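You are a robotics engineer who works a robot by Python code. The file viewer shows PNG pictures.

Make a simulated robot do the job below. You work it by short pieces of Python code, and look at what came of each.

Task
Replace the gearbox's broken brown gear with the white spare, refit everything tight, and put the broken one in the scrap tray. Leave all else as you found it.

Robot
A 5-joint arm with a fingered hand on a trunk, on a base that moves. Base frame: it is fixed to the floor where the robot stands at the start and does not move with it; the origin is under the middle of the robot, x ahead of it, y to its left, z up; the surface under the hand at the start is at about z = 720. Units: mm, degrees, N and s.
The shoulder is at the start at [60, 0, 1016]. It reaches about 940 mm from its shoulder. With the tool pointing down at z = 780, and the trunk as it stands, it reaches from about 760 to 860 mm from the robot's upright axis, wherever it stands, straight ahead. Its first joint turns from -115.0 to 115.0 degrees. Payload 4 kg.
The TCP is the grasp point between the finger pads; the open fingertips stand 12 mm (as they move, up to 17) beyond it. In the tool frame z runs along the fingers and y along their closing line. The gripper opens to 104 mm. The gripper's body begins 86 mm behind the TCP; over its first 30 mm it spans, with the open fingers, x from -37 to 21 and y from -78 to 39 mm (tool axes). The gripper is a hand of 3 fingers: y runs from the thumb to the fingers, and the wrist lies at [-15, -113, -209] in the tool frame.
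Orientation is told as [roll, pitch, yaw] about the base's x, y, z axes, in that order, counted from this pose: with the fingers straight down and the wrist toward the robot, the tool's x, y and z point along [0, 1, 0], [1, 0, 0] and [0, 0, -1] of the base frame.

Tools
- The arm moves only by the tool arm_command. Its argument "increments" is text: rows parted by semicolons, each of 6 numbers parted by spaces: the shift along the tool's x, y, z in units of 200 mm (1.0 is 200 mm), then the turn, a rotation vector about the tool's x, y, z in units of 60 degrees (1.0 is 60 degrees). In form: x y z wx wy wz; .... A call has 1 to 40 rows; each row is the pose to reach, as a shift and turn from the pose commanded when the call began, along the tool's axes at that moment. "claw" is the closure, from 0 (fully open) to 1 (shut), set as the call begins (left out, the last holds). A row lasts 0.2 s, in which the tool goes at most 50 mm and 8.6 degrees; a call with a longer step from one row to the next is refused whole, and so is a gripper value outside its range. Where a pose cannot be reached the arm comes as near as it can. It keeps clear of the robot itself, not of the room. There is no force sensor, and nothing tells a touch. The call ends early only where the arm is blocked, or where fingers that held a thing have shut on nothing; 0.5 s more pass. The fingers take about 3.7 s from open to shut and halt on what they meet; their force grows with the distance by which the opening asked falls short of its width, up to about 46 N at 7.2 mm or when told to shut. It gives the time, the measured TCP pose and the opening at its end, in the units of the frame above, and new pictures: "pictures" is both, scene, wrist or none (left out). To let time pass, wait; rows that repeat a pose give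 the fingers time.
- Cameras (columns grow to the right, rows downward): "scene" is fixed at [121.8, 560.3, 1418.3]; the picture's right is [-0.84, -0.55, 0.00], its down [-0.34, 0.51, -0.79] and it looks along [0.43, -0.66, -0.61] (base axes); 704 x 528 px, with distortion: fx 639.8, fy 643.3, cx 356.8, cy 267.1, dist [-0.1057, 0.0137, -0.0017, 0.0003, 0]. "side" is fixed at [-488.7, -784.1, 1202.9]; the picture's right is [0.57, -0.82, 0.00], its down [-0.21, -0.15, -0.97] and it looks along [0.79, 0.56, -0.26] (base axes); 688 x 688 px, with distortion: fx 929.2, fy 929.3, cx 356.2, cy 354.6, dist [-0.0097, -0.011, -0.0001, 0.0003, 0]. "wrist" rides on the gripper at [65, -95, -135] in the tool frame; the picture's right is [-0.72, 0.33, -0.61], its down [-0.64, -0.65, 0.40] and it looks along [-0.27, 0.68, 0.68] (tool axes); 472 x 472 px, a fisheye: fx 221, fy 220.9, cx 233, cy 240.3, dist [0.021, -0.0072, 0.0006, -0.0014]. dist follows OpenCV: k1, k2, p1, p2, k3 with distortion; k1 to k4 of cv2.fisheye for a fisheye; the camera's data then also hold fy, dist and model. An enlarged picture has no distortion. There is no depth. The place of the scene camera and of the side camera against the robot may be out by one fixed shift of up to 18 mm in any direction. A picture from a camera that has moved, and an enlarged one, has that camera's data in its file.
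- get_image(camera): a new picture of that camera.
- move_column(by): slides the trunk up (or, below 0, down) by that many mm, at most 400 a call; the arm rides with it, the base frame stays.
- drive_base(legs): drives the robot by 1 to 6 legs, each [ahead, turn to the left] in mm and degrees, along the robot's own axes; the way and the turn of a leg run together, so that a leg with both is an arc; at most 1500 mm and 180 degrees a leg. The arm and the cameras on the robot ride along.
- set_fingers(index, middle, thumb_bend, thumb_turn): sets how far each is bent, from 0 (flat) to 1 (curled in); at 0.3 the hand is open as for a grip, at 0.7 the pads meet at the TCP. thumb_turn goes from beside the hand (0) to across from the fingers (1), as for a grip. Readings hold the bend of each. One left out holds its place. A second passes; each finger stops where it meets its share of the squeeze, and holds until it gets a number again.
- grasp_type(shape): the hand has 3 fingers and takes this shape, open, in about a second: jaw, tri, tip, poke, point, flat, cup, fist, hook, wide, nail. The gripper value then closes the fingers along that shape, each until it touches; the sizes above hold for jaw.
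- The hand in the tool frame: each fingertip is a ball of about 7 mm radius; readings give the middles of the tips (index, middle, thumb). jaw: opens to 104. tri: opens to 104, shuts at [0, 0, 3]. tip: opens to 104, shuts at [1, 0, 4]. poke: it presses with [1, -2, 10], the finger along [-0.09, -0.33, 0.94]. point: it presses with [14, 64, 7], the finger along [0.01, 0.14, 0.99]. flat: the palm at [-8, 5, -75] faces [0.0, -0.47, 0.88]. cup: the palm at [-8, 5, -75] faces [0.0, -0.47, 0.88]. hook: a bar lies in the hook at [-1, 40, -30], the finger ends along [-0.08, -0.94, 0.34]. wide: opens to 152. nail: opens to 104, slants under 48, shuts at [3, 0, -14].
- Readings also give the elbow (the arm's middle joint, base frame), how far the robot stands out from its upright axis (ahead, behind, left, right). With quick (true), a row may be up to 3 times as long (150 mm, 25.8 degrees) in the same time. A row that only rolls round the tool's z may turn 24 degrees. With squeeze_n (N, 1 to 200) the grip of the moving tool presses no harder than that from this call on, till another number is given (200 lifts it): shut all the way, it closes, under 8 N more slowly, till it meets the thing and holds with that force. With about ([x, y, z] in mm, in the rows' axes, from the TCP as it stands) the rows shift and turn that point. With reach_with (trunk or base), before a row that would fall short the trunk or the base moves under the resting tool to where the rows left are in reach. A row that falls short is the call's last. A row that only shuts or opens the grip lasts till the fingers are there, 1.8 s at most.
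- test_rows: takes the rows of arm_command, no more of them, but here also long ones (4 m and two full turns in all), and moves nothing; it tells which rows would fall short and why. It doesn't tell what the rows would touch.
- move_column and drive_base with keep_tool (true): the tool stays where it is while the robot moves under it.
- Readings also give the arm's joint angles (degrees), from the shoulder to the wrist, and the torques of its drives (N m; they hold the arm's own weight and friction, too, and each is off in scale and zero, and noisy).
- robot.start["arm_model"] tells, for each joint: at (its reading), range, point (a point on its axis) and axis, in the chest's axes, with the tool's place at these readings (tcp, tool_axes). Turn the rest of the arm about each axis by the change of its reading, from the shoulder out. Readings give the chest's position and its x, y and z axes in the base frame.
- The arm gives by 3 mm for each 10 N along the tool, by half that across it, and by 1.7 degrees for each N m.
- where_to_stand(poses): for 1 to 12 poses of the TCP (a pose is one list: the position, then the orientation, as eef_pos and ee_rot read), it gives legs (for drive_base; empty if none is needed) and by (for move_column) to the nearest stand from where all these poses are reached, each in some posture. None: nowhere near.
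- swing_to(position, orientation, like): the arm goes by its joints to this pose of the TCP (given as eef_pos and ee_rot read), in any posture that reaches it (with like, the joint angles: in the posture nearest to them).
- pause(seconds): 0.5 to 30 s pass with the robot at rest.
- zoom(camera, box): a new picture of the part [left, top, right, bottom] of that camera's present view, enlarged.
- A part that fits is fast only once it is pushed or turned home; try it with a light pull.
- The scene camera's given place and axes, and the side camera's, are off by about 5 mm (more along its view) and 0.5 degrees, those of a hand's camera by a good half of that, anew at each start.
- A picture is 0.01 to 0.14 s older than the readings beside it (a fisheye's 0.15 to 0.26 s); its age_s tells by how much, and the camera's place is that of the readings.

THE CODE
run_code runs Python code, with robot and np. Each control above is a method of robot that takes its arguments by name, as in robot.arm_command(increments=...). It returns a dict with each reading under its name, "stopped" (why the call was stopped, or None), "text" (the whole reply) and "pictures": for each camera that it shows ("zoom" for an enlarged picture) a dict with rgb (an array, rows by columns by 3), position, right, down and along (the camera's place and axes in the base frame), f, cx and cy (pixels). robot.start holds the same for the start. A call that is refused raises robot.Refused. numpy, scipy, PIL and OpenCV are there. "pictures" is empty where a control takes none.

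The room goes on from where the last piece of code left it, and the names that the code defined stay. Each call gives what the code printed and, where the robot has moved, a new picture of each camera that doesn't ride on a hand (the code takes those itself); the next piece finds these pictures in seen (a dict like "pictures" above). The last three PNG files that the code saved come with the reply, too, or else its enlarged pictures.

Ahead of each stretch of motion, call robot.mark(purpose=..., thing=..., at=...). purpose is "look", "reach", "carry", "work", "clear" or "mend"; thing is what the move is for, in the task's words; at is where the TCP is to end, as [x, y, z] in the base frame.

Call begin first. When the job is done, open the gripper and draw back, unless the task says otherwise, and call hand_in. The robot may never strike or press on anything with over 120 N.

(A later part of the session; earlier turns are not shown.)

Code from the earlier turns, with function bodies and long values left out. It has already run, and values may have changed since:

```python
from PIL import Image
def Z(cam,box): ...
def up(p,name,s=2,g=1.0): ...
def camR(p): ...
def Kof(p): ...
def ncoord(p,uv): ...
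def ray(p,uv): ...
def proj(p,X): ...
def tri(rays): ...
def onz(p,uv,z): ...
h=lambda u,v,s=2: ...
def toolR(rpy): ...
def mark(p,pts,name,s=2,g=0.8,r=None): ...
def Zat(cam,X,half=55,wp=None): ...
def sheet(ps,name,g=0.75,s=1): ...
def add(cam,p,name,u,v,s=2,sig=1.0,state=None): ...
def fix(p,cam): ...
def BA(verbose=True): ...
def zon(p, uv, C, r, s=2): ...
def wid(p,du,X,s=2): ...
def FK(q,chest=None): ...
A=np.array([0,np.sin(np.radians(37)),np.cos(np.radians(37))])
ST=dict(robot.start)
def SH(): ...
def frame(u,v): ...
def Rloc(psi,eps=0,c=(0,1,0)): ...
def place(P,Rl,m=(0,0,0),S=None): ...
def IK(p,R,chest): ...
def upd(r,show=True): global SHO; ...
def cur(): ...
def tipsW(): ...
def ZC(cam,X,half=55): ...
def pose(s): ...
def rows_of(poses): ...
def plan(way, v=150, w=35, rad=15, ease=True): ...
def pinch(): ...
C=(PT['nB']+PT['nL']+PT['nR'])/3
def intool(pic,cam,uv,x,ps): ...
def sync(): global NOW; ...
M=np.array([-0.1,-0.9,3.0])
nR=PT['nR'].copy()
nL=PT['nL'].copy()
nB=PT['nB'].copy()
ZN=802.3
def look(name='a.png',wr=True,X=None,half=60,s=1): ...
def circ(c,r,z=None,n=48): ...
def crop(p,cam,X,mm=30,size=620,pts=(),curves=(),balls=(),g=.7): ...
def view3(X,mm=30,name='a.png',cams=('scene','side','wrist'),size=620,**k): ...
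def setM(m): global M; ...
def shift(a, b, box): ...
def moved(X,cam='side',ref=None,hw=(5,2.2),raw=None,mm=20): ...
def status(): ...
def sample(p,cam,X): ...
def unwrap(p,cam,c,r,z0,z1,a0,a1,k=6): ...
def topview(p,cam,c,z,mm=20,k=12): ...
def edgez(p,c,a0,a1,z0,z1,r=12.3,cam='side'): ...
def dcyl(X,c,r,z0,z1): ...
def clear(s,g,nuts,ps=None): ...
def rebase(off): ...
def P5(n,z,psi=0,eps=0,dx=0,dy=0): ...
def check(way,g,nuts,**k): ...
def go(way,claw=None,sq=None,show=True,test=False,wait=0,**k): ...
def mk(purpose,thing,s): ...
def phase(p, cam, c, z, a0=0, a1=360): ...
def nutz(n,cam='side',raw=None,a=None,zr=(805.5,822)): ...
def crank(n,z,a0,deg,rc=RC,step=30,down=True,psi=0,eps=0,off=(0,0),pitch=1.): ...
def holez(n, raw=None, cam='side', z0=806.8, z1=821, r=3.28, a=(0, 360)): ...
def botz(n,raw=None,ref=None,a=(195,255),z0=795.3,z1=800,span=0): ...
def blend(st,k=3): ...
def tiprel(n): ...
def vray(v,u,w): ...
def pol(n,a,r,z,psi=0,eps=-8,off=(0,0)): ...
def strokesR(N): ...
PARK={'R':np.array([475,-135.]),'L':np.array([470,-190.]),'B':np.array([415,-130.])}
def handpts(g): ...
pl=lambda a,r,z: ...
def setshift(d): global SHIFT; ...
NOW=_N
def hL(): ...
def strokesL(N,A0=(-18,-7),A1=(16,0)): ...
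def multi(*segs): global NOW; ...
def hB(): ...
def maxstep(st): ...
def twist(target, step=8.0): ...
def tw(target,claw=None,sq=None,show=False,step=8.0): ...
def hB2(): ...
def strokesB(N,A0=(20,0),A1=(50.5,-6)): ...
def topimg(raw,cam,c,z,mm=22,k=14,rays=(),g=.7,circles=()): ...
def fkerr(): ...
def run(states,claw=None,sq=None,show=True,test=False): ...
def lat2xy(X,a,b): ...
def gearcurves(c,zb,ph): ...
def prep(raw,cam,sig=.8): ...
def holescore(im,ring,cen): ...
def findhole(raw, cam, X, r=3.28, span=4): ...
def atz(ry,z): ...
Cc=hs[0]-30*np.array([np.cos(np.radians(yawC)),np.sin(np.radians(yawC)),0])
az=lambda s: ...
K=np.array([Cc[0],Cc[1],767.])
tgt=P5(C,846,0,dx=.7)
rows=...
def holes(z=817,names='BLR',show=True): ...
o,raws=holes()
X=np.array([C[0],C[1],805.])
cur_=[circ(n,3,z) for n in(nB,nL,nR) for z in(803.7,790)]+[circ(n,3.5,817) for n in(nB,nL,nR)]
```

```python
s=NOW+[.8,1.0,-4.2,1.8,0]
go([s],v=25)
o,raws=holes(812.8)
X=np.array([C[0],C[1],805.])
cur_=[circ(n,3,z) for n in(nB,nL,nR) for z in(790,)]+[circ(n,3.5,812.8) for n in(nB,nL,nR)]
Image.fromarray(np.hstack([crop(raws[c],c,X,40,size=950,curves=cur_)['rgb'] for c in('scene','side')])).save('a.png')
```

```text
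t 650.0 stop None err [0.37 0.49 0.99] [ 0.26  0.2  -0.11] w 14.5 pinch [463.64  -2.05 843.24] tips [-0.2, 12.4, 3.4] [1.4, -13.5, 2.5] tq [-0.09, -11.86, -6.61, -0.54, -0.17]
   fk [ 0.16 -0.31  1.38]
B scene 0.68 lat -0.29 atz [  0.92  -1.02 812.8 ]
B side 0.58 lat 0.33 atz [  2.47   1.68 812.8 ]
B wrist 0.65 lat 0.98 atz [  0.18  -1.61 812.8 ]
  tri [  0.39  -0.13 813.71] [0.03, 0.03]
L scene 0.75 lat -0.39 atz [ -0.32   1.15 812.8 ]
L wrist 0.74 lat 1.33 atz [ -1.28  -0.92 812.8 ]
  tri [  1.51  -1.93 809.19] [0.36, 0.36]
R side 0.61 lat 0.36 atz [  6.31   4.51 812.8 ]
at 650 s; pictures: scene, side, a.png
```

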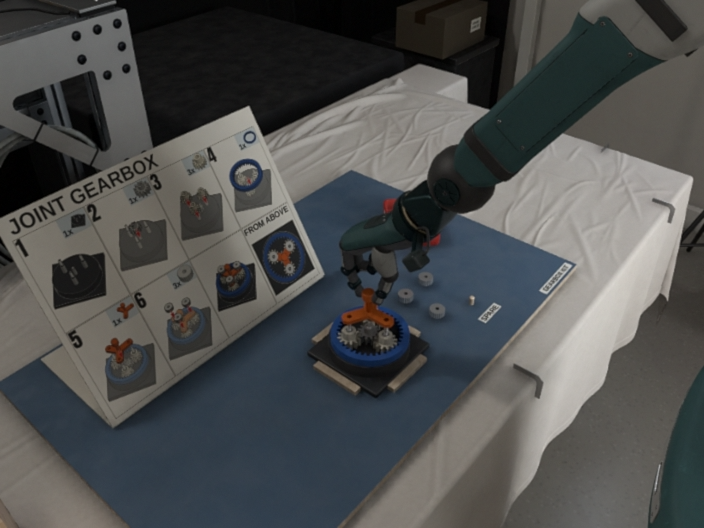

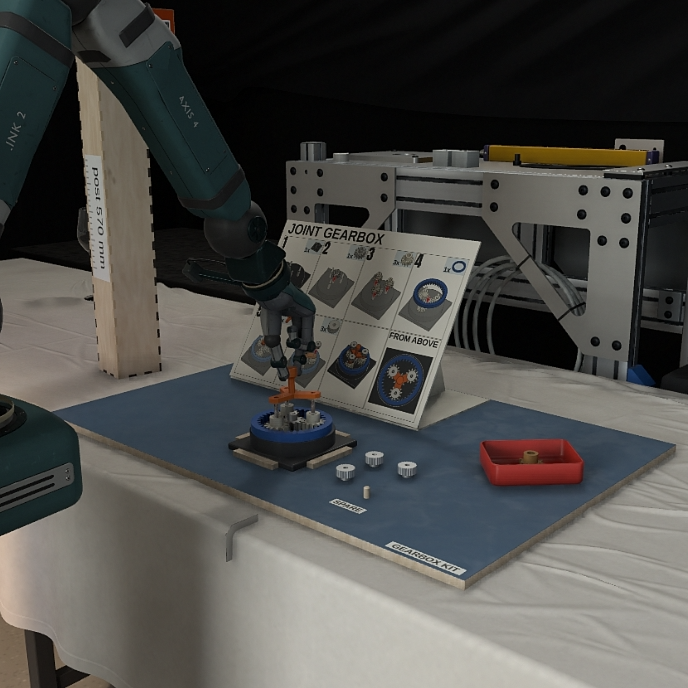

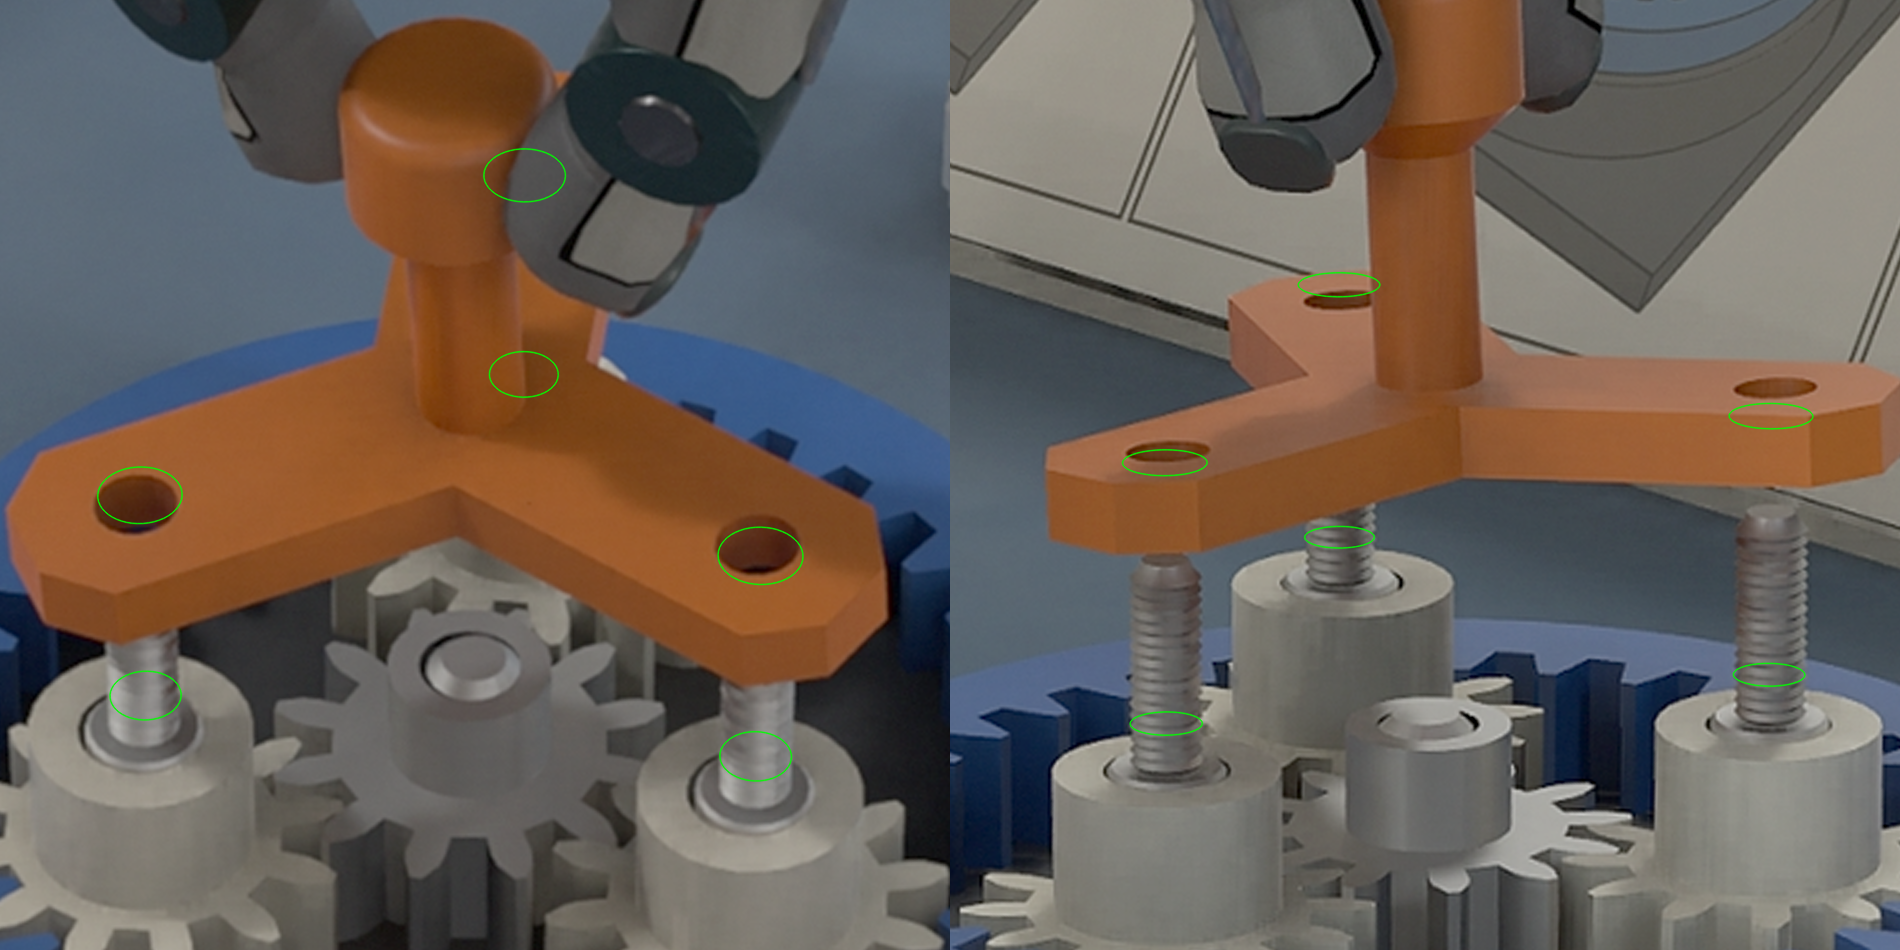

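```python
s0=NOW.copy()
rows=[s0+[-.3,.3,-1.5,0,0],s0+[-.3,.3,-3.5,0,0],s0+[-.3,.2,-6,0,0],s0+[-.3,-.3,-8.5,0,0],s0+[-.3,-.9,-11,0,0]]
run(np.array(rows))
vs=view3([C[0],C[1],805.],45,'a.png')
```

```text
t 651.4 stop None err [-0.63 -0.41  0.49] [ 0.16  0.3  -0.11] w 14.5 pinch [462.34  -3.86 831.74] tips [-0.2, 12.4, 3.4] [1.4, -13.5, 2.5] tq [0.36, -12.19, -5.99, -0.67, -0.15]
   fk [ 0.03 -0.28  1.13]
at 651 s; pictures: scene, side, a.png
```

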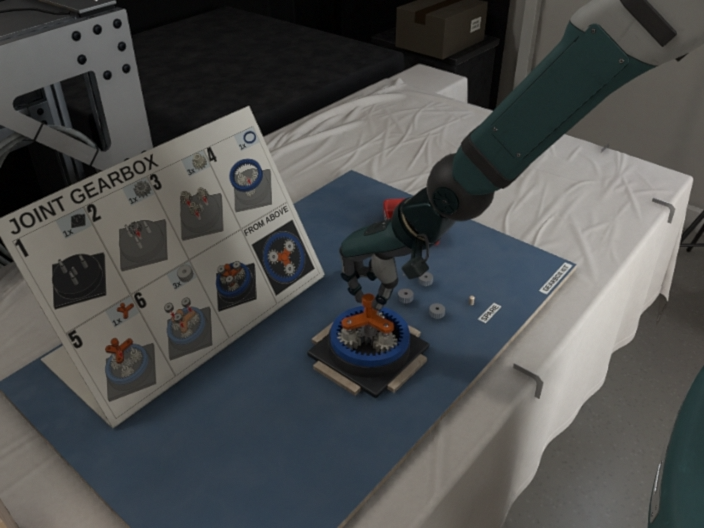

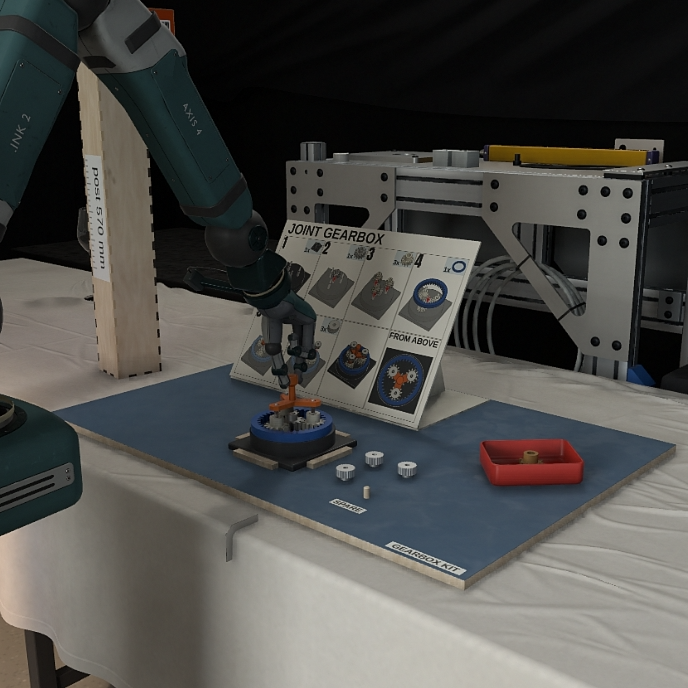

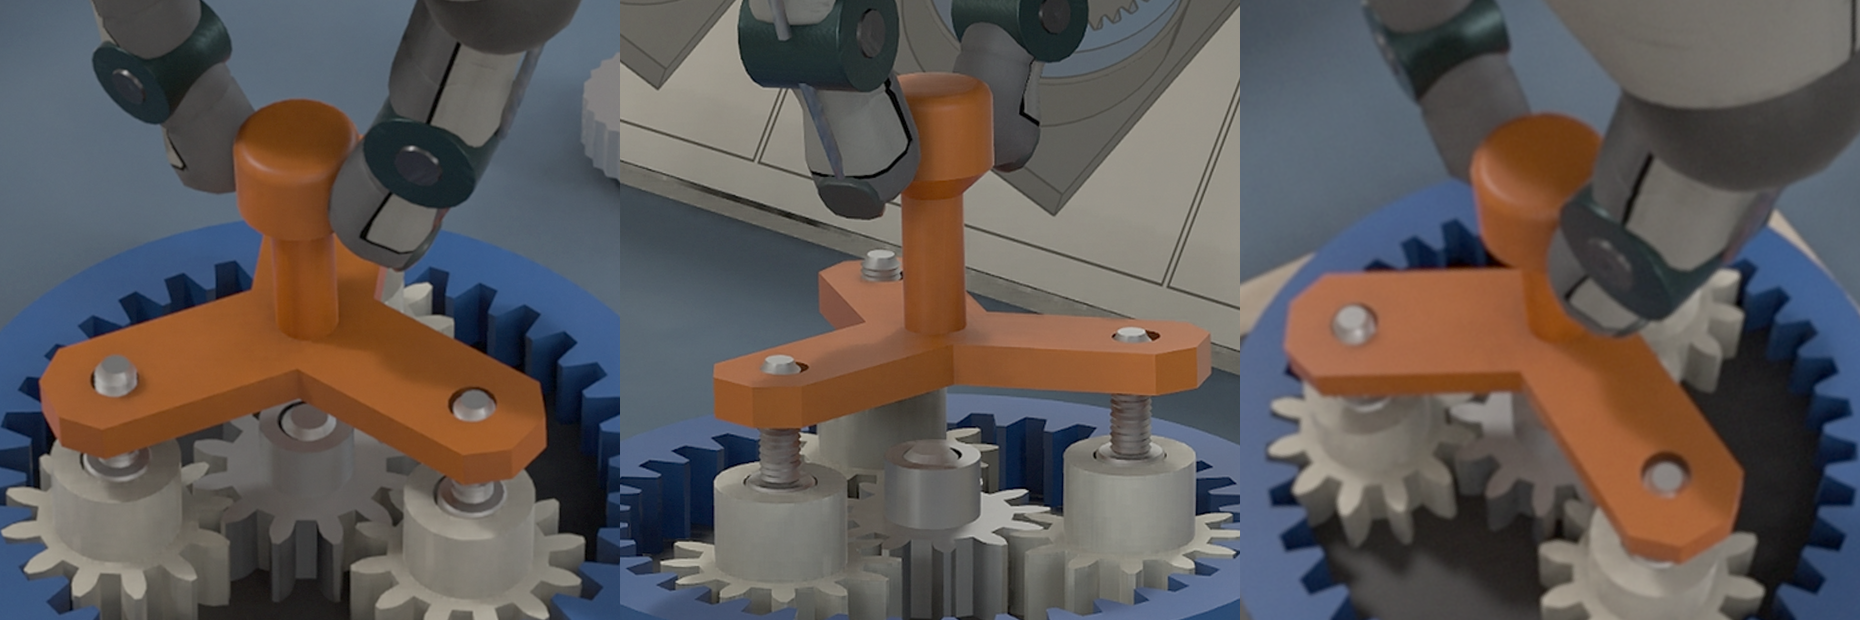

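```python
s0=NOW.copy()
rows=[s0+[-.1,-.2,-3,0,0],s0+[-.2,-.4,-6,0,0],s0+[-.3,-.7,-8.5,0,0],s0+[-.4,-1.0,-10,0,0],s0+[-.4,-1.2,-10.7,0,0]]
run(np.array(rows))
vs=view3([C[0],C[1],800.],45,'a.png',curves=[circ(n,3.5,792.3) for n in(nB,nL,nR)])
print(NOW)
# parked nuts
X=np.array([455.,-150,745]); rs={c:ZC(c,X,55) for c in('scene','side')}
for k,g in(('R',(475.6,-134.3)),('L',(471,-189.3)),('B',(415.8,-130.0))):
    rr=[findhole(rs[c],c,[*g,747.],3.28,3) for c in('scene','side')]
    print(k,tri([r[0] for r in rr]),[r[1] for r in rr])
Image.fromarray(np.hstack([crop(rs[c],c,X,60,size=700)['rgb'] for c in('scene','side')])).save('b.png')
```

```text
t 652.7 stop None err [ 0.47 -0.31  0.19] [ 0.06  0.2  -0.07] w 14.5 pinch [463.04  -4.96 820.74] tips [-0.2, 12.4, 3.4] [1.4, -13.5, 2.5] tq [-0.21, -12.41, -5.82, -0.4, -0.13]
   fk [-0.13 -0.1   0.91]
[463.03  -4.87 820.1    1.8    0.  ]
R (array([ 475.7 , -134.44,  746.62]), [0.09, 0.09]) [np.float64(0.64), np.float64(0.86)]
L (array([ 468.25, -190.82,  746.86]), [0.34, 0.34]) [np.float64(0.23), np.float64(0.83)]
B (array([ 415.84, -130.  ,  746.59]), [0.1, 0.1]) [np.float64(0.68), np.float64(0.83)]
at 653 s; pictures: scene, side, a.png, b.png
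```

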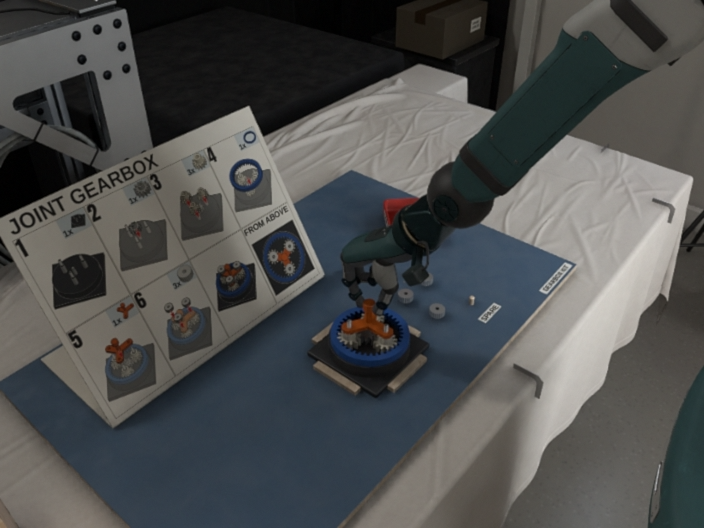

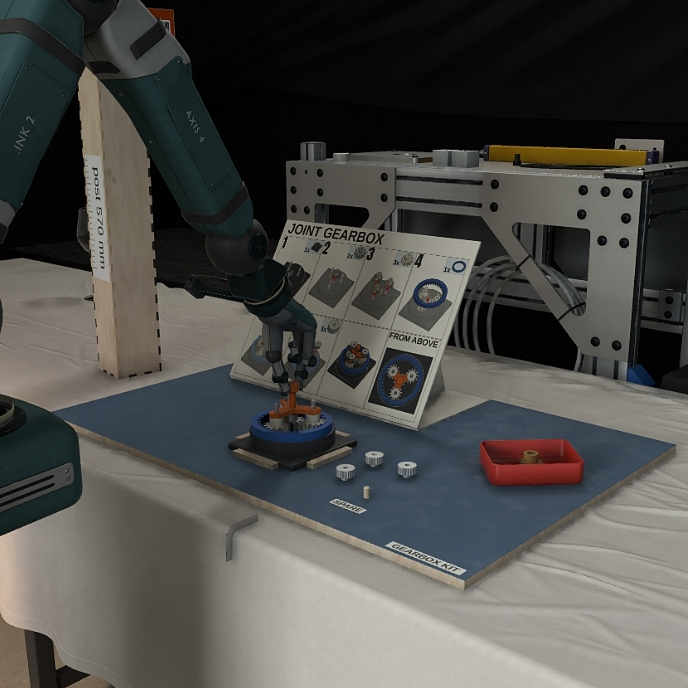

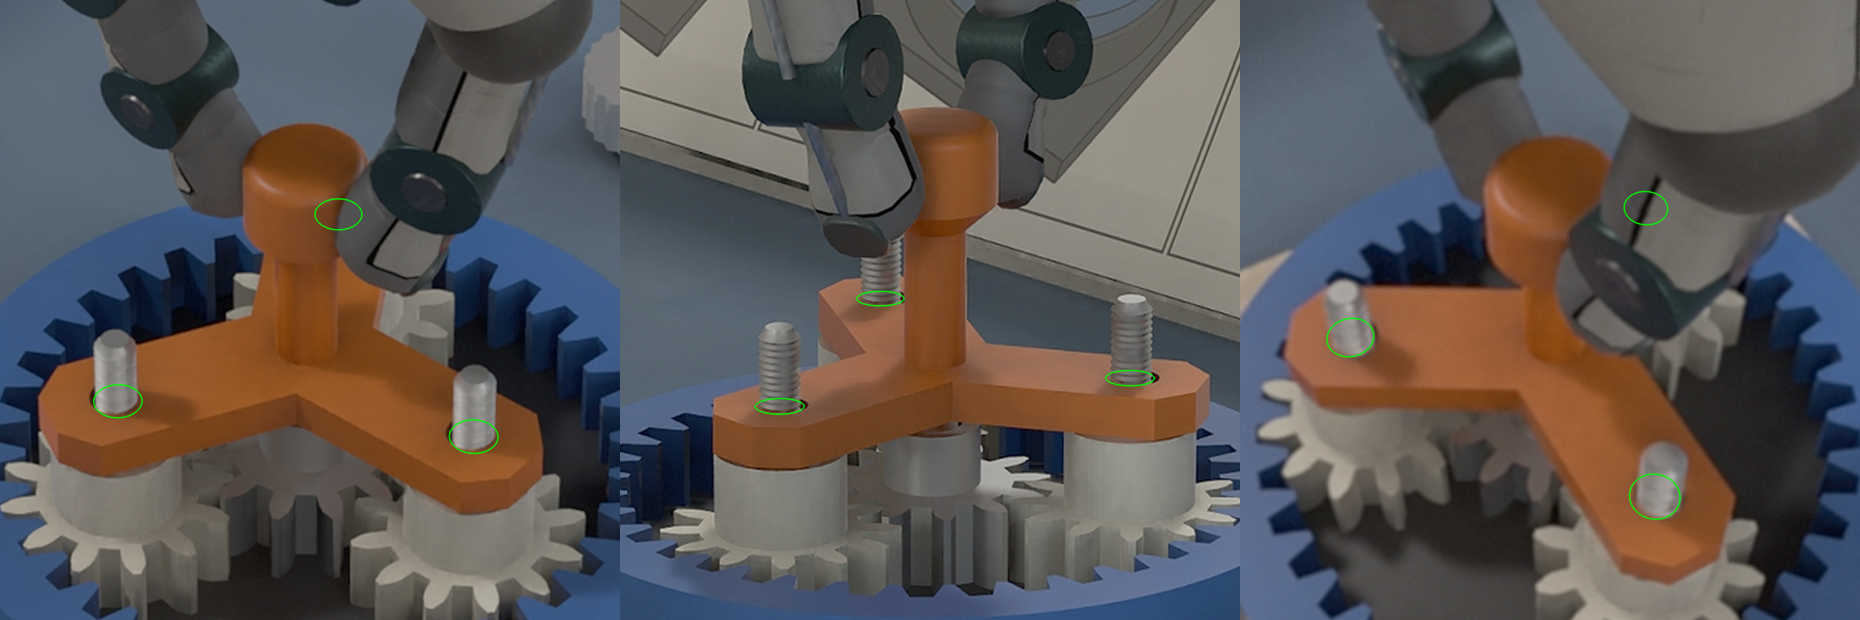

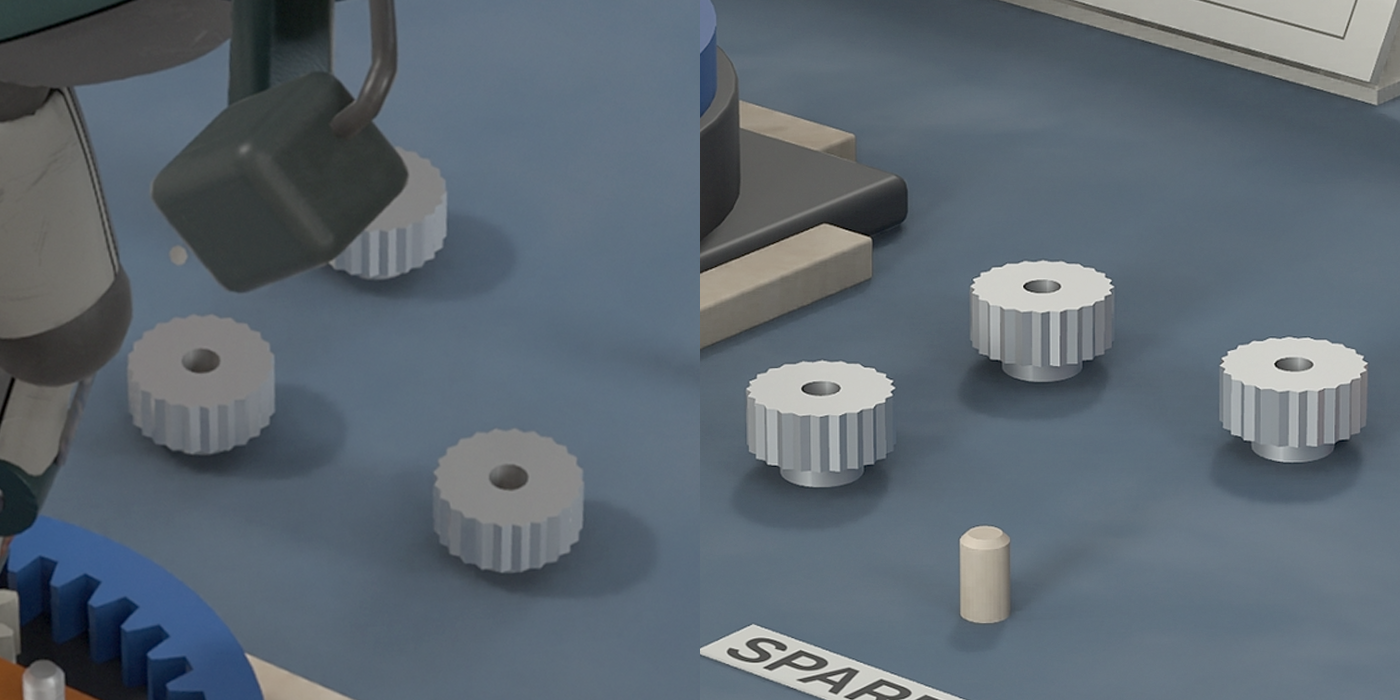

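```python
print(A,M)
PARK['R']=np.array([475.7,-134.4,746.6]); PARK['B']=np.array([415.8,-130,746.6]); PARK['L']=atz(findhole(rs['side'],'side',[470,-189.5,746.6],3.28,3)[0],746.65); print(PARK)
print(ST['joint angles'], [ (j.get('range')) for j in robot.start['arm_model']['joints']] if isinstance(robot.start['arm_model'],dict) and 'joints' in robot.start['arm_model'] else robot.start['arm_model'])
```

```text
[0.  0.6 0.8] [ 0.4 -0.1  3.4]
{'R': array([ 475.7, -134.4,  746.6]), 'L': array([ 469.41, -190.34,  746.65]), 'B': array([ 415.8, -130. ,  746.6]), 'C': array([445., 150.])}
[2.1, 23.4, 0.0, 124.2, 0.0, -4.4, -2.1] {'at': [33.68, -10.99, 0.0, 139.96, 0.0, 14.03, 0.57], 'range': [[-112.0, 112.0], [-18.0, 155.0], [0.0, 0.0], [2.0, 147.0], [0.0, 0.0], [-115.0, 115.0], [-172.0, 172.0]], 'point': [[60.0, 0.0, -99.9], [60.0, -0.1, 0.1], [43.9, 10.7, 100.0], [36.7, 15.5, 340.3], [129.7, -46.5, 298.0], [285.7, -150.5, 146.4], [320.8, -173.8, 90.5]], 'axis': [[0.0, 0.0001, -1.0], [0.5545, 0.8322, 0.0], [0.0, 0.0, 0.0], [0.5545, 0.8322, 0.0], [0.0, 0.0, 0.0], [0.5545, 0.8322, 0.0], [0.5008, -0.3337, -0.7987]], 'slides': [False, False, False, False, False, False, False], 'tcp': [388.8, -200.6, -62.8], 'tool_axes': [[0.5611, 0.8277, 0.0061], [0.8277, -0.5612, -0.0001], [0.0033, 0.0051, -1.0]]}
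at 653 s; pictures: none, as the robot has not moved
```

```python
def clear2(s,g,nuts,studs=()):
    p,R=pose(s); Hh=handpts(g); X=Hh[:,:3]@R.T+p
    c=clear(s,g,nuts)
    for n in studs:
        d=(dcyl(X,n,3,790,804.7)-Hh[:,3]).min()
        if d<c[0]: c=(round(d,1),'u')
    return c
for name,n,oth in(('B',nB,(nL,nR)),('L',nL,(nB,nR)),('R',nR,(nB,nL))):
  for mode in('nuts','studs'):
    print(name,mode)
    ps=range(-70,75,5)
    print('    ',' '.join('%4d'%p for p in ps))
    for e in(6,0,-6,-12):
        row=[]
        for p in ps:
            try:
                s=P5(n,ZN+1.5,p,e); c=min(clear2(s,g,oth if mode=='nuts' else (),oth) for g in(37,47.8)); row.append('%3.0f%s'%(c[0],c[1][0]) if np.isfinite(c[0]) else '  - ')
            except Exception as ex: row.append('  - ')
        print('%4d'%e,' '.join(row))
```

```text
B nuts
      -70  -65  -60  -55  -50  -45  -40  -35  -30  -25  -20  -15  -10   -5    0    5   10   15   20   25   30   35   40   45   50   55   60   65   70
code11:13: RuntimeWarning: invalid value encountered in arcsin
  d=np.arcsin(A@c/np.hypot(cw[0],cw[2]))+np.arctan2(cw[2],cw[0])
   6   -    -    -    -   -1n  -5n  -5n  -5n  -5n  -5n  -5n  -5k  -8k  -8k  -8k  -5k  -5n  -5n  -5n  -5n  -5n  -5n  -2n   3n   8n   -    -    -    - 
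   0   -    -    -    -   -2n  -6n -10n -10n -10n -10n  -8n  -5k  -6k  -7k  -6k  -5k  -6n -10n -10n -10n -10n  -7n  -2n   3n   8n   -    -    -    - 
  -6   -    -    -    -   -2n  -6n -10n -11n -11n -11n  -8n  -4k  -4k  -5k  -4k  -4k  -7n -11n -11n -11n -10n  -7n  -2n   3n   8n   -    -    -    - 
 -12   -    -    -    -   -1n  -4n  -8n -12n -12n -12n  -8n  -4a  -3s  -4s  -5k  -6k  -8n -12n -12n -12n  -8n  -5n  -1n   3n   8n   -    -    -    - 
B studs
      -70  -65  -60  -55  -50  -45  -40  -35  -30  -25  -20  -15  -10   -5    0    5   10   15   20   25   30   35   40   45   50   55   60   65   70
   6   -    -    -    -    9u   5u   1u  -1u  -1u  -0k  -3k  -5k  -8k  -8k  -8k  -5k  -3k   0k  -1u  -1u   0u   4u   9u  13u  17a   -    -    -    - 
   0   -    -    -    -    8a   4u  -1u  -5u  -6u  -3u  -3k  -5k  -6k  -7k  -6k  -5k  -3k  -1u  -5u  -6u  -2u   3u   8u  11a  14a   -    -    -    - 
  -6   -    -    -    -    4a   2a  -1u  -5u  -6u  -3u  -2k  -4k  -4k  -5k  -4k  -4k  -2k  -3u  -6u  -5u  -2u   1a   4a   8a  12a   -    -    -    - 
 -12   -    -    -    -    2a  -2a  -4a  -4u  -6u  -4a  -4a  -4a  -3s  -4s  -5k  -6k  -5k  -4a  -6u  -5u  -4a  -3a   1a   6a  11a   -    -    -    - 
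L nuts
      -70  -65  -60  -55  -50  -45  -40  -35  -30  -25  -20  -15  -10   -5    0    5   10   15   20   25   30   35   40   45   50   55   60   65   70
   6   -    -    -    -   -7n -10k -12k  -8k  -6k  -4k  -2k   1k   3k   4n   0n  -4n  -9n -11n -11n -12n -12n -10n  -9n  -8n  -9n   -    -    -    - 
   0   -    -    -    -   -7n -11k -10k  -6k  -5k  -2k  -0k   2k   5k   5n   0n  -4n  -9n -11n -11n -11n -11n  -7n  -6n  -4s  -5s   -    -    -    - 
  -6   -    -    -    -   -8k -12k  -8k  -6k  -3k  -1k   2k   5k   8k   5n   0n  -4n  -6n  -6n  -6n  -6n  -6n  -6n  -4k  -5k  -5s   -    -    -    - 
 -12   -    -    -    -  -12k  -8k  -6k  -4k  -2k   1k   5k   8k  10n   6n   3n  -0n  -2n  -3n  -3n  -3n  -3k  -5k  -6k  -8k  -9k   -    -    -    - 
L studs
      -70  -65  -60  -55  -50  -45  -40  -35  -30  -25  -20  -15  -10   -5    0    5   10   15   20   25   30   35   40   45   50   55   60   65   70
   6   -    -    -    -   -3u -10k -12k  -8k  -6k  -4k  -2k   1k   3k   6k   6a   2a  -1a  -3u  -7u  -8u  -4u  -2u  -3s  -4s  -5s   -    -    -    - 
   0   -    -    -    -   -4s -11k -10k  -6k  -5k  -2k  -0k   2k   5k   8k   9a   5u   1u  -3u  -7u  -6u  -2u  -0s  -2s  -4s  -5s   -    -    -    - 
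  -6   -    -    -    -   -8k -12k  -8k  -6k  -3k  -1k   2k   5k   8k  11k  11u   6u   2u  -2u  -3u  -2u  -1k  -3k  -4k  -5k  -5s   -    -    -    - 
 -12   -    -    -    -  -12k  -8k  -6k  -4k  -2k   1k   5k   8k  11k  13k  11k   9k   6u   3u   2u  -0k  -3k  -5k  -6k  -8k  -9k   -    -    -    - 
R nuts
      -70  -65  -60  -55  -50  -45  -40  -35  -30  -25  -20  -15  -10   -5    0    5   10   15   20   25   30   35   40   45   50   55   60   65   70
   6   -    -    -    -  -12n -11n -13n -12n -12n -12n -10n  -7n  -2n   2n   7n  10n  13n  15n  14k  12k   9k   5k   1k  -2k  -8k   -    -    -    - 
   0   -    -    -    -   -7n  -8n -10n -11n -11n -11n -11n  -7n  -2n   2n   7n  10n  14n  17n  16k  13k  11k   7k   3k  -1k  -7k   -    -    -    - 
  -6   -    -    -    -   -3s  -5n  -6n  -6n  -6n  -6n  -6n  -6n  -2n   2n   7n  11n  14n  18n  17k  15k  12k   9k   5k  -0n  -7n   -    -    -    - 
 -12   -    -    -    -   -6k  -5k  -4k  -3n  -3n  -3n  -2n  -1n   1n   4n   8n  12n  15n  14r  14r  14r  14r  11n   6n  -0n  -6n   -    -    -    - 
R studs
      -70  -65  -60  -55  -50  -45  -40  -35  -30  -25  -20  -15  -10   -5    0    5   10   15   20   25   30   35   40   45   50   55   60   65   70
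   6   -    -    -    -   -7u  -5u  -6u  -7u  -7u  -5u  -1u   0a   4a   7a  11a  15a  17r  17k  14k  12k   9k   5k   1k  -2k  -8k   -    -    -    - 
   0   -    -    -    -   -3s  -1s  -2u  -4u  -7u  -5u  -2u   3u   7u  10a  14a  16a  19a  18k  16k  13k  11k   7k   3k  -1k  -7k   -    -    -    - 
  -6   -    -    -    -   -3s  -2k  -1k  -1u  -3u  -3u   0u   4u   8u  12u  16k  18k  20k  20k  17k  15k  12k   9k   5k   0k  -5k   -    -    -    - 
 -12   -    -    -    -   -6k  -5k  -4k  -1k   1k   2u   4u   7u  10u  13k  15k  16r  15r  14r  14r  14r  14r  12k   8k   4k  -2k   -    -    -    -
at 653 s; pictures: none, as the robot has not moved
```

```python
import warnings; warnings.filterwarnings('ignore')
def table(n,nuts,studs,gs=(18.5,23.5),es=(6,0,-6,-12),dz=1.5):
    ps=range(-50,55,5)
    print('    ',' '.join('%4d'%p for p in ps))
    for e in es:
        row=[]
        for p in ps:
            s=P5(n,ZN+dz,p,e); c=min(clear2(s,g,nuts,studs) for g in gs); row.append('%3.0f%s'%(c[0],c[1][0]) if np.isfinite(c[0]) else '  - ')
        print('%4d'%e,' '.join(row))
print('B alone'); table(nB,(),(nL,nR))
print('B with L'); table(nB,(nL,),(nL,nR))
print('L alone'); table(nL,(),(nB,nR))
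print('L with B'); table(nL,(nB,),(nB,nR))
print('R alone'); table(nR,(),(nB,nL))
print('R with both'); table(nR,(nB,nL),(nB,nL))
```

```text
B alone
      -50  -45  -40  -35  -30  -25  -20  -15  -10   -5    0    5   10   15   20   25   30   35   40   45   50
   6   6a   6a   6k   4k  -0k  -4k  -5k  -9k -12k -12k -11k  -8k  -5k  -2k   1k   4k   6k   6a   6a   6a   6a
   0   7a   6a   6a   3k  -1k  -2k  -5k  -9k -13k -12k -11k  -8k  -4k  -1k   2k   5k   6a   6a   7a   7a   7a
  -6   5a   5a   4a   2k   0k  -2k  -6k  -9k -13k -14k -10k  -7k  -4k  -1k   1k   4a   4a   4a   5a   5a   6a
 -12   3a   3a   2a   2a   0k  -3k  -6k  -9k -11k -11k -10k  -6k  -5k  -4k  -1k   1k   2a   3a   3a   4a   4a
B with L
      -50  -45  -40  -35  -30  -25  -20  -15  -10   -5    0    5   10   15   20   25   30   35   40   45   50
   6   6a   6a   6k   4k  -0k  -4k  -5k  -9k -12k -12k -11k  -8k  -5k  -2k   1k   4k   6k   6a   6a   6a   6a
   0   7a   6a   6a   3k  -1k  -2k  -5k  -9k -13k -12k -11k  -8k  -4k  -1k   2k   5k   6a   6a   7a   7a   7a
  -6   5a   5a   4a   2k   0k  -2k  -6k  -9k -13k -14k -10k  -7k  -4k  -1k   1k   4a   4a   4a   5a   5a   6a
 -12   3a   3a   2a   2a   0k  -3k  -6k  -9k -11k -11k -10k  -6k  -5k  -4k  -1k   1k   2n   3a   3a   4a   4a
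L alone
      -50  -45  -40  -35  -30  -25  -20  -15  -10   -5    0    5   10   15   20   25   30   35   40   45   50
   6  -3u -10k -12k  -8k  -6k  -4k  -2k   1k   3k   5a   4a   4a   3a   2a   2k   1k  -0s  -2s  -4s  -6s  -6s
   0  -4s -11k -10k  -6k  -5k  -2k  -0k   2k   5k   6k   6k   5k   4k   2k   1k  -0k  -2k  -3k  -5s  -6s  -7s
  -6  -8k -12k  -8k  -6k  -3k  -1k   2k   5k   7k   6k   5k   4k   3k   2k   0k  -1k  -3k  -4k  -6k  -7k  -6s
 -12 -12k  -8k  -6k  -4k  -2k   1k   5k   6a   6a   6k   5k   4k   3k   1k  -0k  -2k  -4k  -6k  -7k  -8k -10k
L with B
      -50  -45  -40  -35  -30  -25  -20  -15  -10   -5    0    5   10   15   20   25   30   35   40   45   50
   6  -5n -10k -12k  -8k  -6k  -4k  -2k   1k   3k   5a   4a   4a   3a   2a   2k   1k  -0s  -2s  -4s  -6s  -8n
   0  -4s -11k -10k  -6k  -5k  -2k  -0k   2k   5k   6k   6k   5k   4k   2k   1k  -0k  -2k  -3k  -5s  -6s  -7s
  -6  -8k -12k  -8k  -6k  -3k  -1k   2k   5k   7k   6k   5k   4k   3k   2k   0k  -1k  -3k  -4k  -6k  -7k  -6s
 -12 -12k  -8k  -6k  -4k  -2k   1k   5k   6a   6a   6k   5k   4k   3k   1k  -0k  -2k  -4k  -6k  -7k  -8k -10k
R alone
      -50  -45  -40  -35  -30  -25  -20  -15  -10   -5    0    5   10   15   20   25   30   35   40   45   50
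   6  -5s  -3s  -1s   1s   2a   2a   3a   4a   4a   4a   5a   6a   6a   6a   6a   6a   6a   5k   1k  -2k  -8k
   0  -5s  -3s  -1s   1s   2k   4k   5a   6a   6a   6a   7a   7a   7a   8a   8a   8a   8a   7k   3k  -1k  -7k
  -6  -5s  -3k  -2k  -1k   0k   2k   4k   6k   7k   8a   8a   8a   8a   8a   8a   8a   8a   7a   5k   0k  -5k
 -12  -6k  -5k  -4k  -2k  -0k   1k   3k   5k   6a   6a   6a   6a   6a   6a   6a   6a   6a   6a   5a   4k  -2k
R with both
      -50  -45  -40  -35  -30  -25  -20  -15  -10   -5    0    5   10   15   20   25   30   35   40   45   50
   6  -7n  -3s  -1s   1s   2a   2a   3a   4a   4a   4a   5a   6a   6a   6a   6a   6a   6a   5k   1k  -2k  -8k
   0  -5s  -3s  -1s   1s   2k   4k   5a   6a   6a   6a   7a   7a   7a   8a   8a   8a   8a   7k   3k  -1k  -7k
  -6  -5s  -3k  -2k  -1k   0k   2k   4k   6k   7k   8a   8a   8a   8a   8a   8a   8a   8a   7a   5n  -0n  -5k
 -12  -6k  -5k  -4k  -2k  -0k   1k   3k   5k   6a   6a   6a   6a   6a   6a   6a   6a   6a   6a   5a   1n  -4n
at 653 s; pictures: none, as the robot has not moved
```

```python
pb=PARK['B']
print([clear2(P5(nB,z,35),18.5,(),(nL,nR)) for z in(850,840,830,820,815,810,805)])
mk('clear','carrier',NOW+[0,0,25,0,0])
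tgt=P5(pb,742.2,35)
a=NOW+[0,0,27,0,0]
way=[a,P5(pb,830,25,dy=10),P5(pb,775,35),P5(pb,752,35)]
check(way,24,[])
mk('reach','thumb nut',tgt)
go(way,claw=.72,wait=1,v=130,w=40,rad=20)
X=np.array([pb[0],pb[1],748.]); t=tipsW()
vs=view3(X,36,'a.png',balls=[t[0],t[2]],curves=[circ(pb,12.5)])
```

```text
[(np.float64(19.3), 'knob'), (np.float64(11.2), 'knob'), (np.float64(6.1), 'knob'), (np.float64(5.7), 'knob'), (np.float64(5.7), 'knob'), (np.float64(6.3), 'knob'), (np.float64(7.5), 'arm')]
7k 7k 8k 10k 14k 16k 17k 17k 18k 19k 21k 24k 27k 32k 36k 39k 44k 48k 53a 57a 61r 63r 66r 68r 69r 68r 64r 60r 56r 52r 49r 47r 44r 40r 35m 29m 24m 20m 16m 13m
t 656.9 stop None err [-0.17 -0.19  1.1 ] [ 0.23  0.09 -0.27] w 29.6 pinch [ 415.18 -130.45  753.33] tips [-0.1, 22.1, 4.1] [0.5, -23.3, 2.4] tq [-0.16, -12.92, -3.66, -0.71, -0.11]
   fk [ 0.81 -0.98  1.41]
at 657 s; pictures: scene, side, a.png
```

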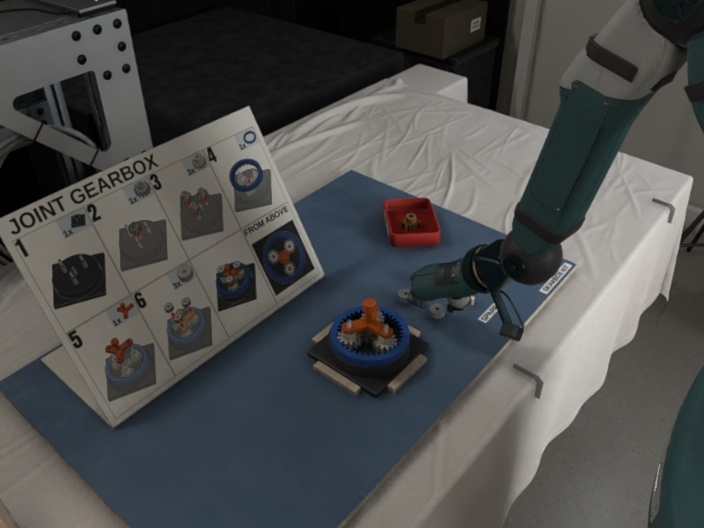

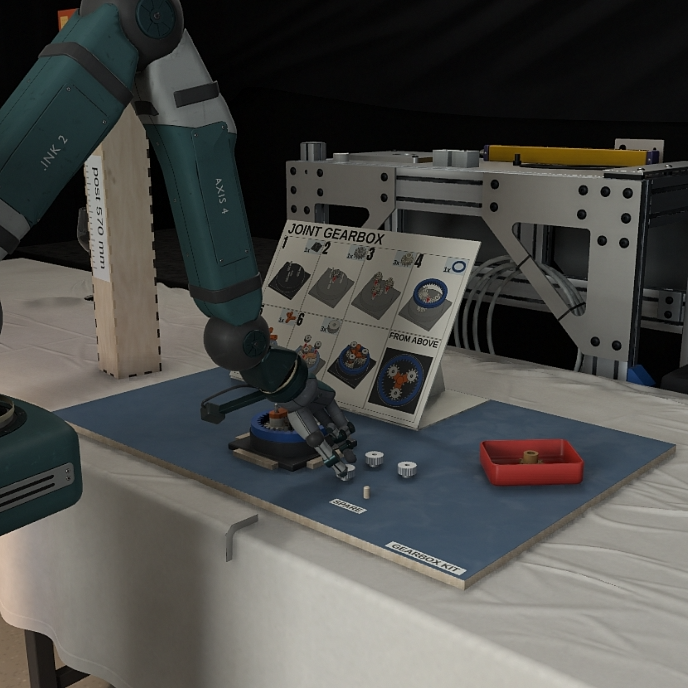

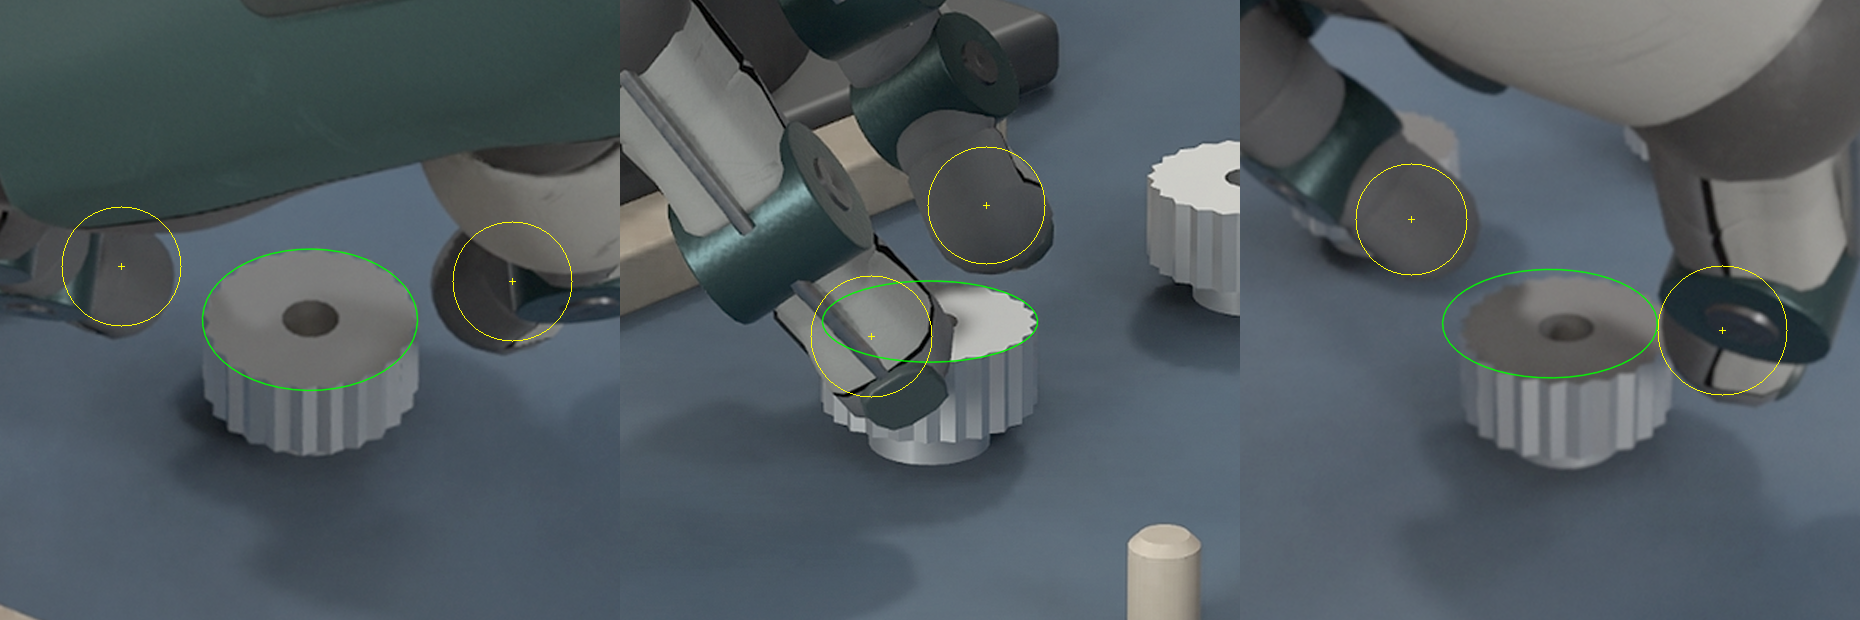

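```python
go([P5(pb,742.0,35,dx=-.5)],v=30)
run(np.array([NOW]),claw=1,sq=10)
X=np.array([pb[0],pb[1],745.]); t=tipsW()
vs=view3(X,32,'a.png',curves=[circ(pb,12.5)])
```

```text
t 657.8 stop None err [0.73 0.01 0.5 ] [ 0.23  0.09 -0.26] w 29.6 pinch [ 415.58 -130.25  742.73] tips [-0.1, 22.1, 4.1] [0.5, -23.3, 2.4] tq [-0.02, -12.73, -3.42, -0.71, -0.16]
   fk [-0.29 -1.43  0.41]
t 659.1 stop None err [0.73 0.11 0.5 ] [ 0.23  0.09 -0.26] w 19.7 pinch [ 414.87 -131.1   742.54] tips [-0.1, 15.7, 4.0] [-0.4, -18.9, 3.5] tq [0.04, -12.89, -3.47, -0.67, -0.14]
   fk [-0.29 -1.43  0.41]
at 659 s; pictures: scene, side, a.png
```

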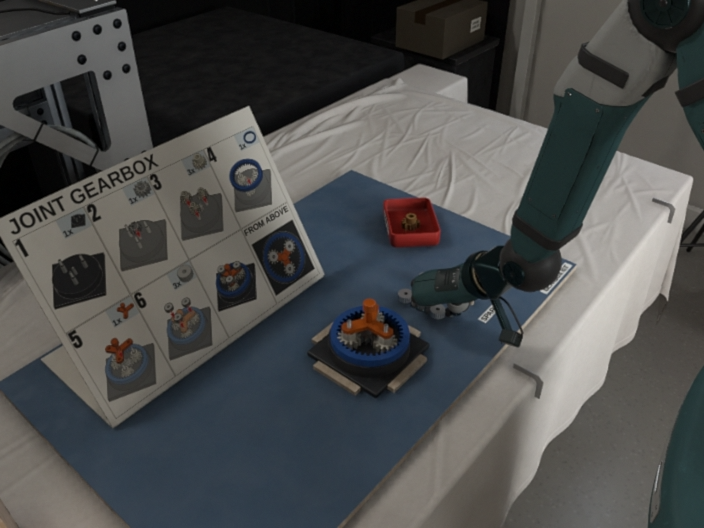

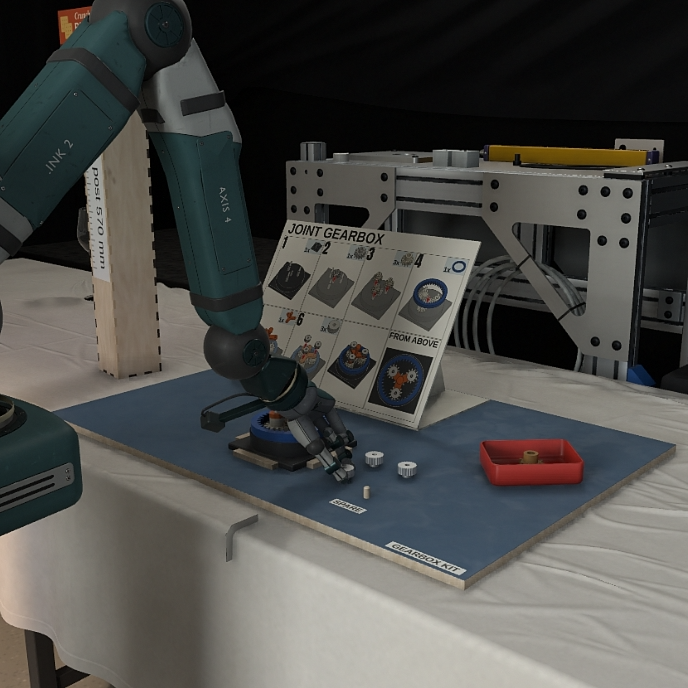

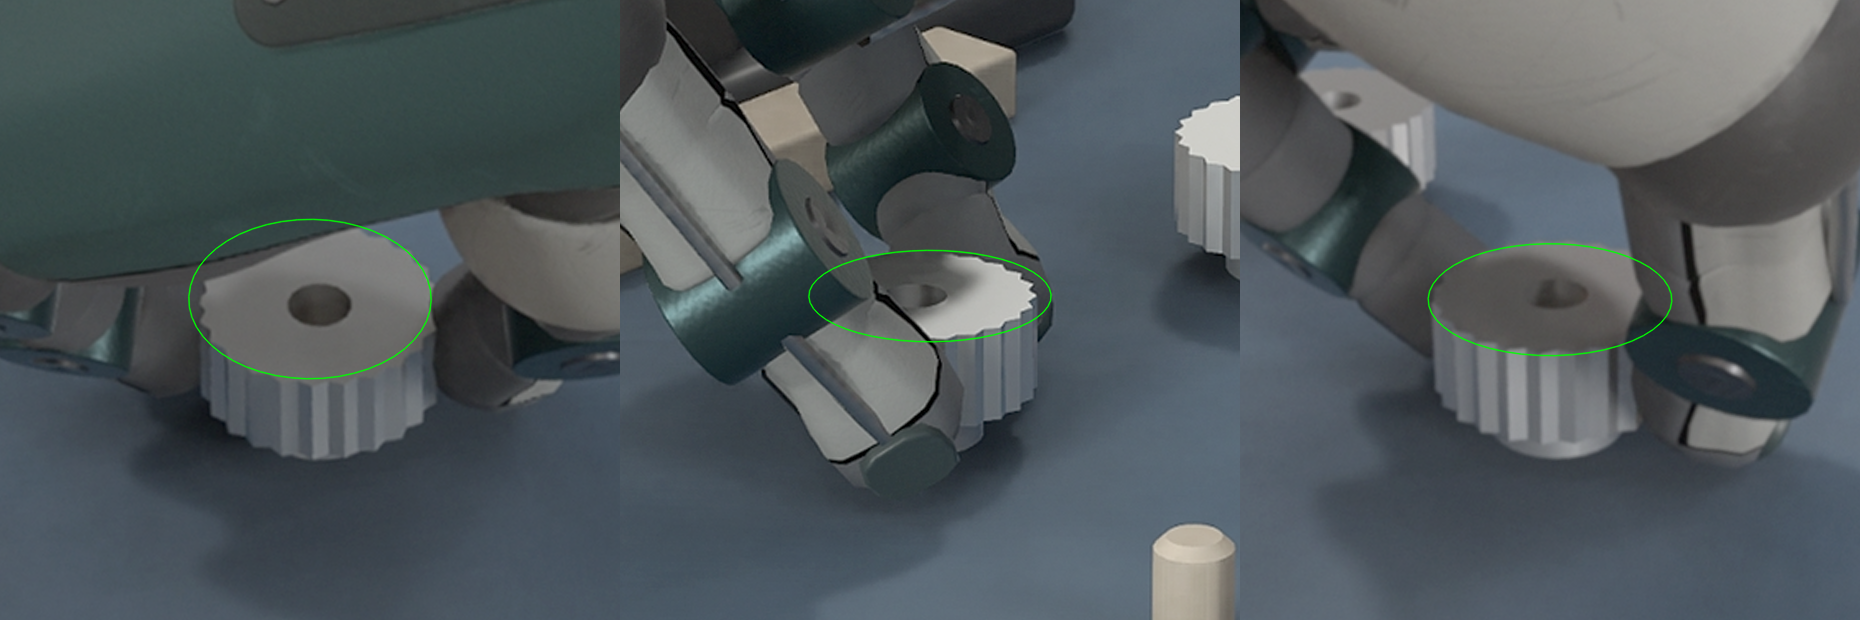

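```python
way=[P5(pb,835,35,dy=8),P5(nB,850,35,dx=-8,dy=0),P5(nB,828,35,dx=.7),P5(nB,818,35,dx=.9)]
check(way,18,[])
mk('carry','thumb nut',P5(nB,805.5,35))
go(way,v=120,rad=25)
def nutpos(n,ztop,cams=('scene','side'),name='a.png'):
    X=np.array([n[0],n[1],ztop-10.]); vs=view3(X,28,name,curves=[circ(n,12.5,ztop),circ(n,3.28,ztop),circ(n,7,ztop-15)])
    rr=[findhole(v['raw'],v['cam'],[n[0],n[1],ztop],3.28,3) for v in vs[:2]]
    for r in rr:
        ry=r[0]; d=ry[1][:2]/np.linalg.norm(ry[1][:2]); print('lat %.2f'%((atz(ry,ztop)[:2]-n[:2])@[d[1],-d[0]]),r[1])
    P,e=tri([r[0] for r in rr]); print(P-[n[0],n[1],0],e); return P
P=nutpos(nB,822.7)
```

```text
5m 8m 11m 15m 19m 24m 29m 34r 38r 42r 47r 50r 54r 59r 64r 69r 67k 62k 56k 51k 46k 42k 36k 31k 27k 25k 24k 21k 19k 19k 19k 19k 16k 12k 9k 6k 6k 5k 5k 5k
t 662.4 stop None err [ 1.37 -0.06 -0.4 ] [-0.08  0.19  0.08] w 18.1 pinch [433.52  -2.07 816.94] tips [0.0, 16.2, 5.7] [0.6, -20.1, 2.8] tq [-0.15, -10.55, -5.25, -0.71, -0.11]
   fk [ 0.58 -1.47  0.53]
lat -0.12 0.46
lat -1.88 0.27
[ -0.84   1.6  824.74] [0.16, 0.16]
at 662 s; pictures: scene, side, a.png
```

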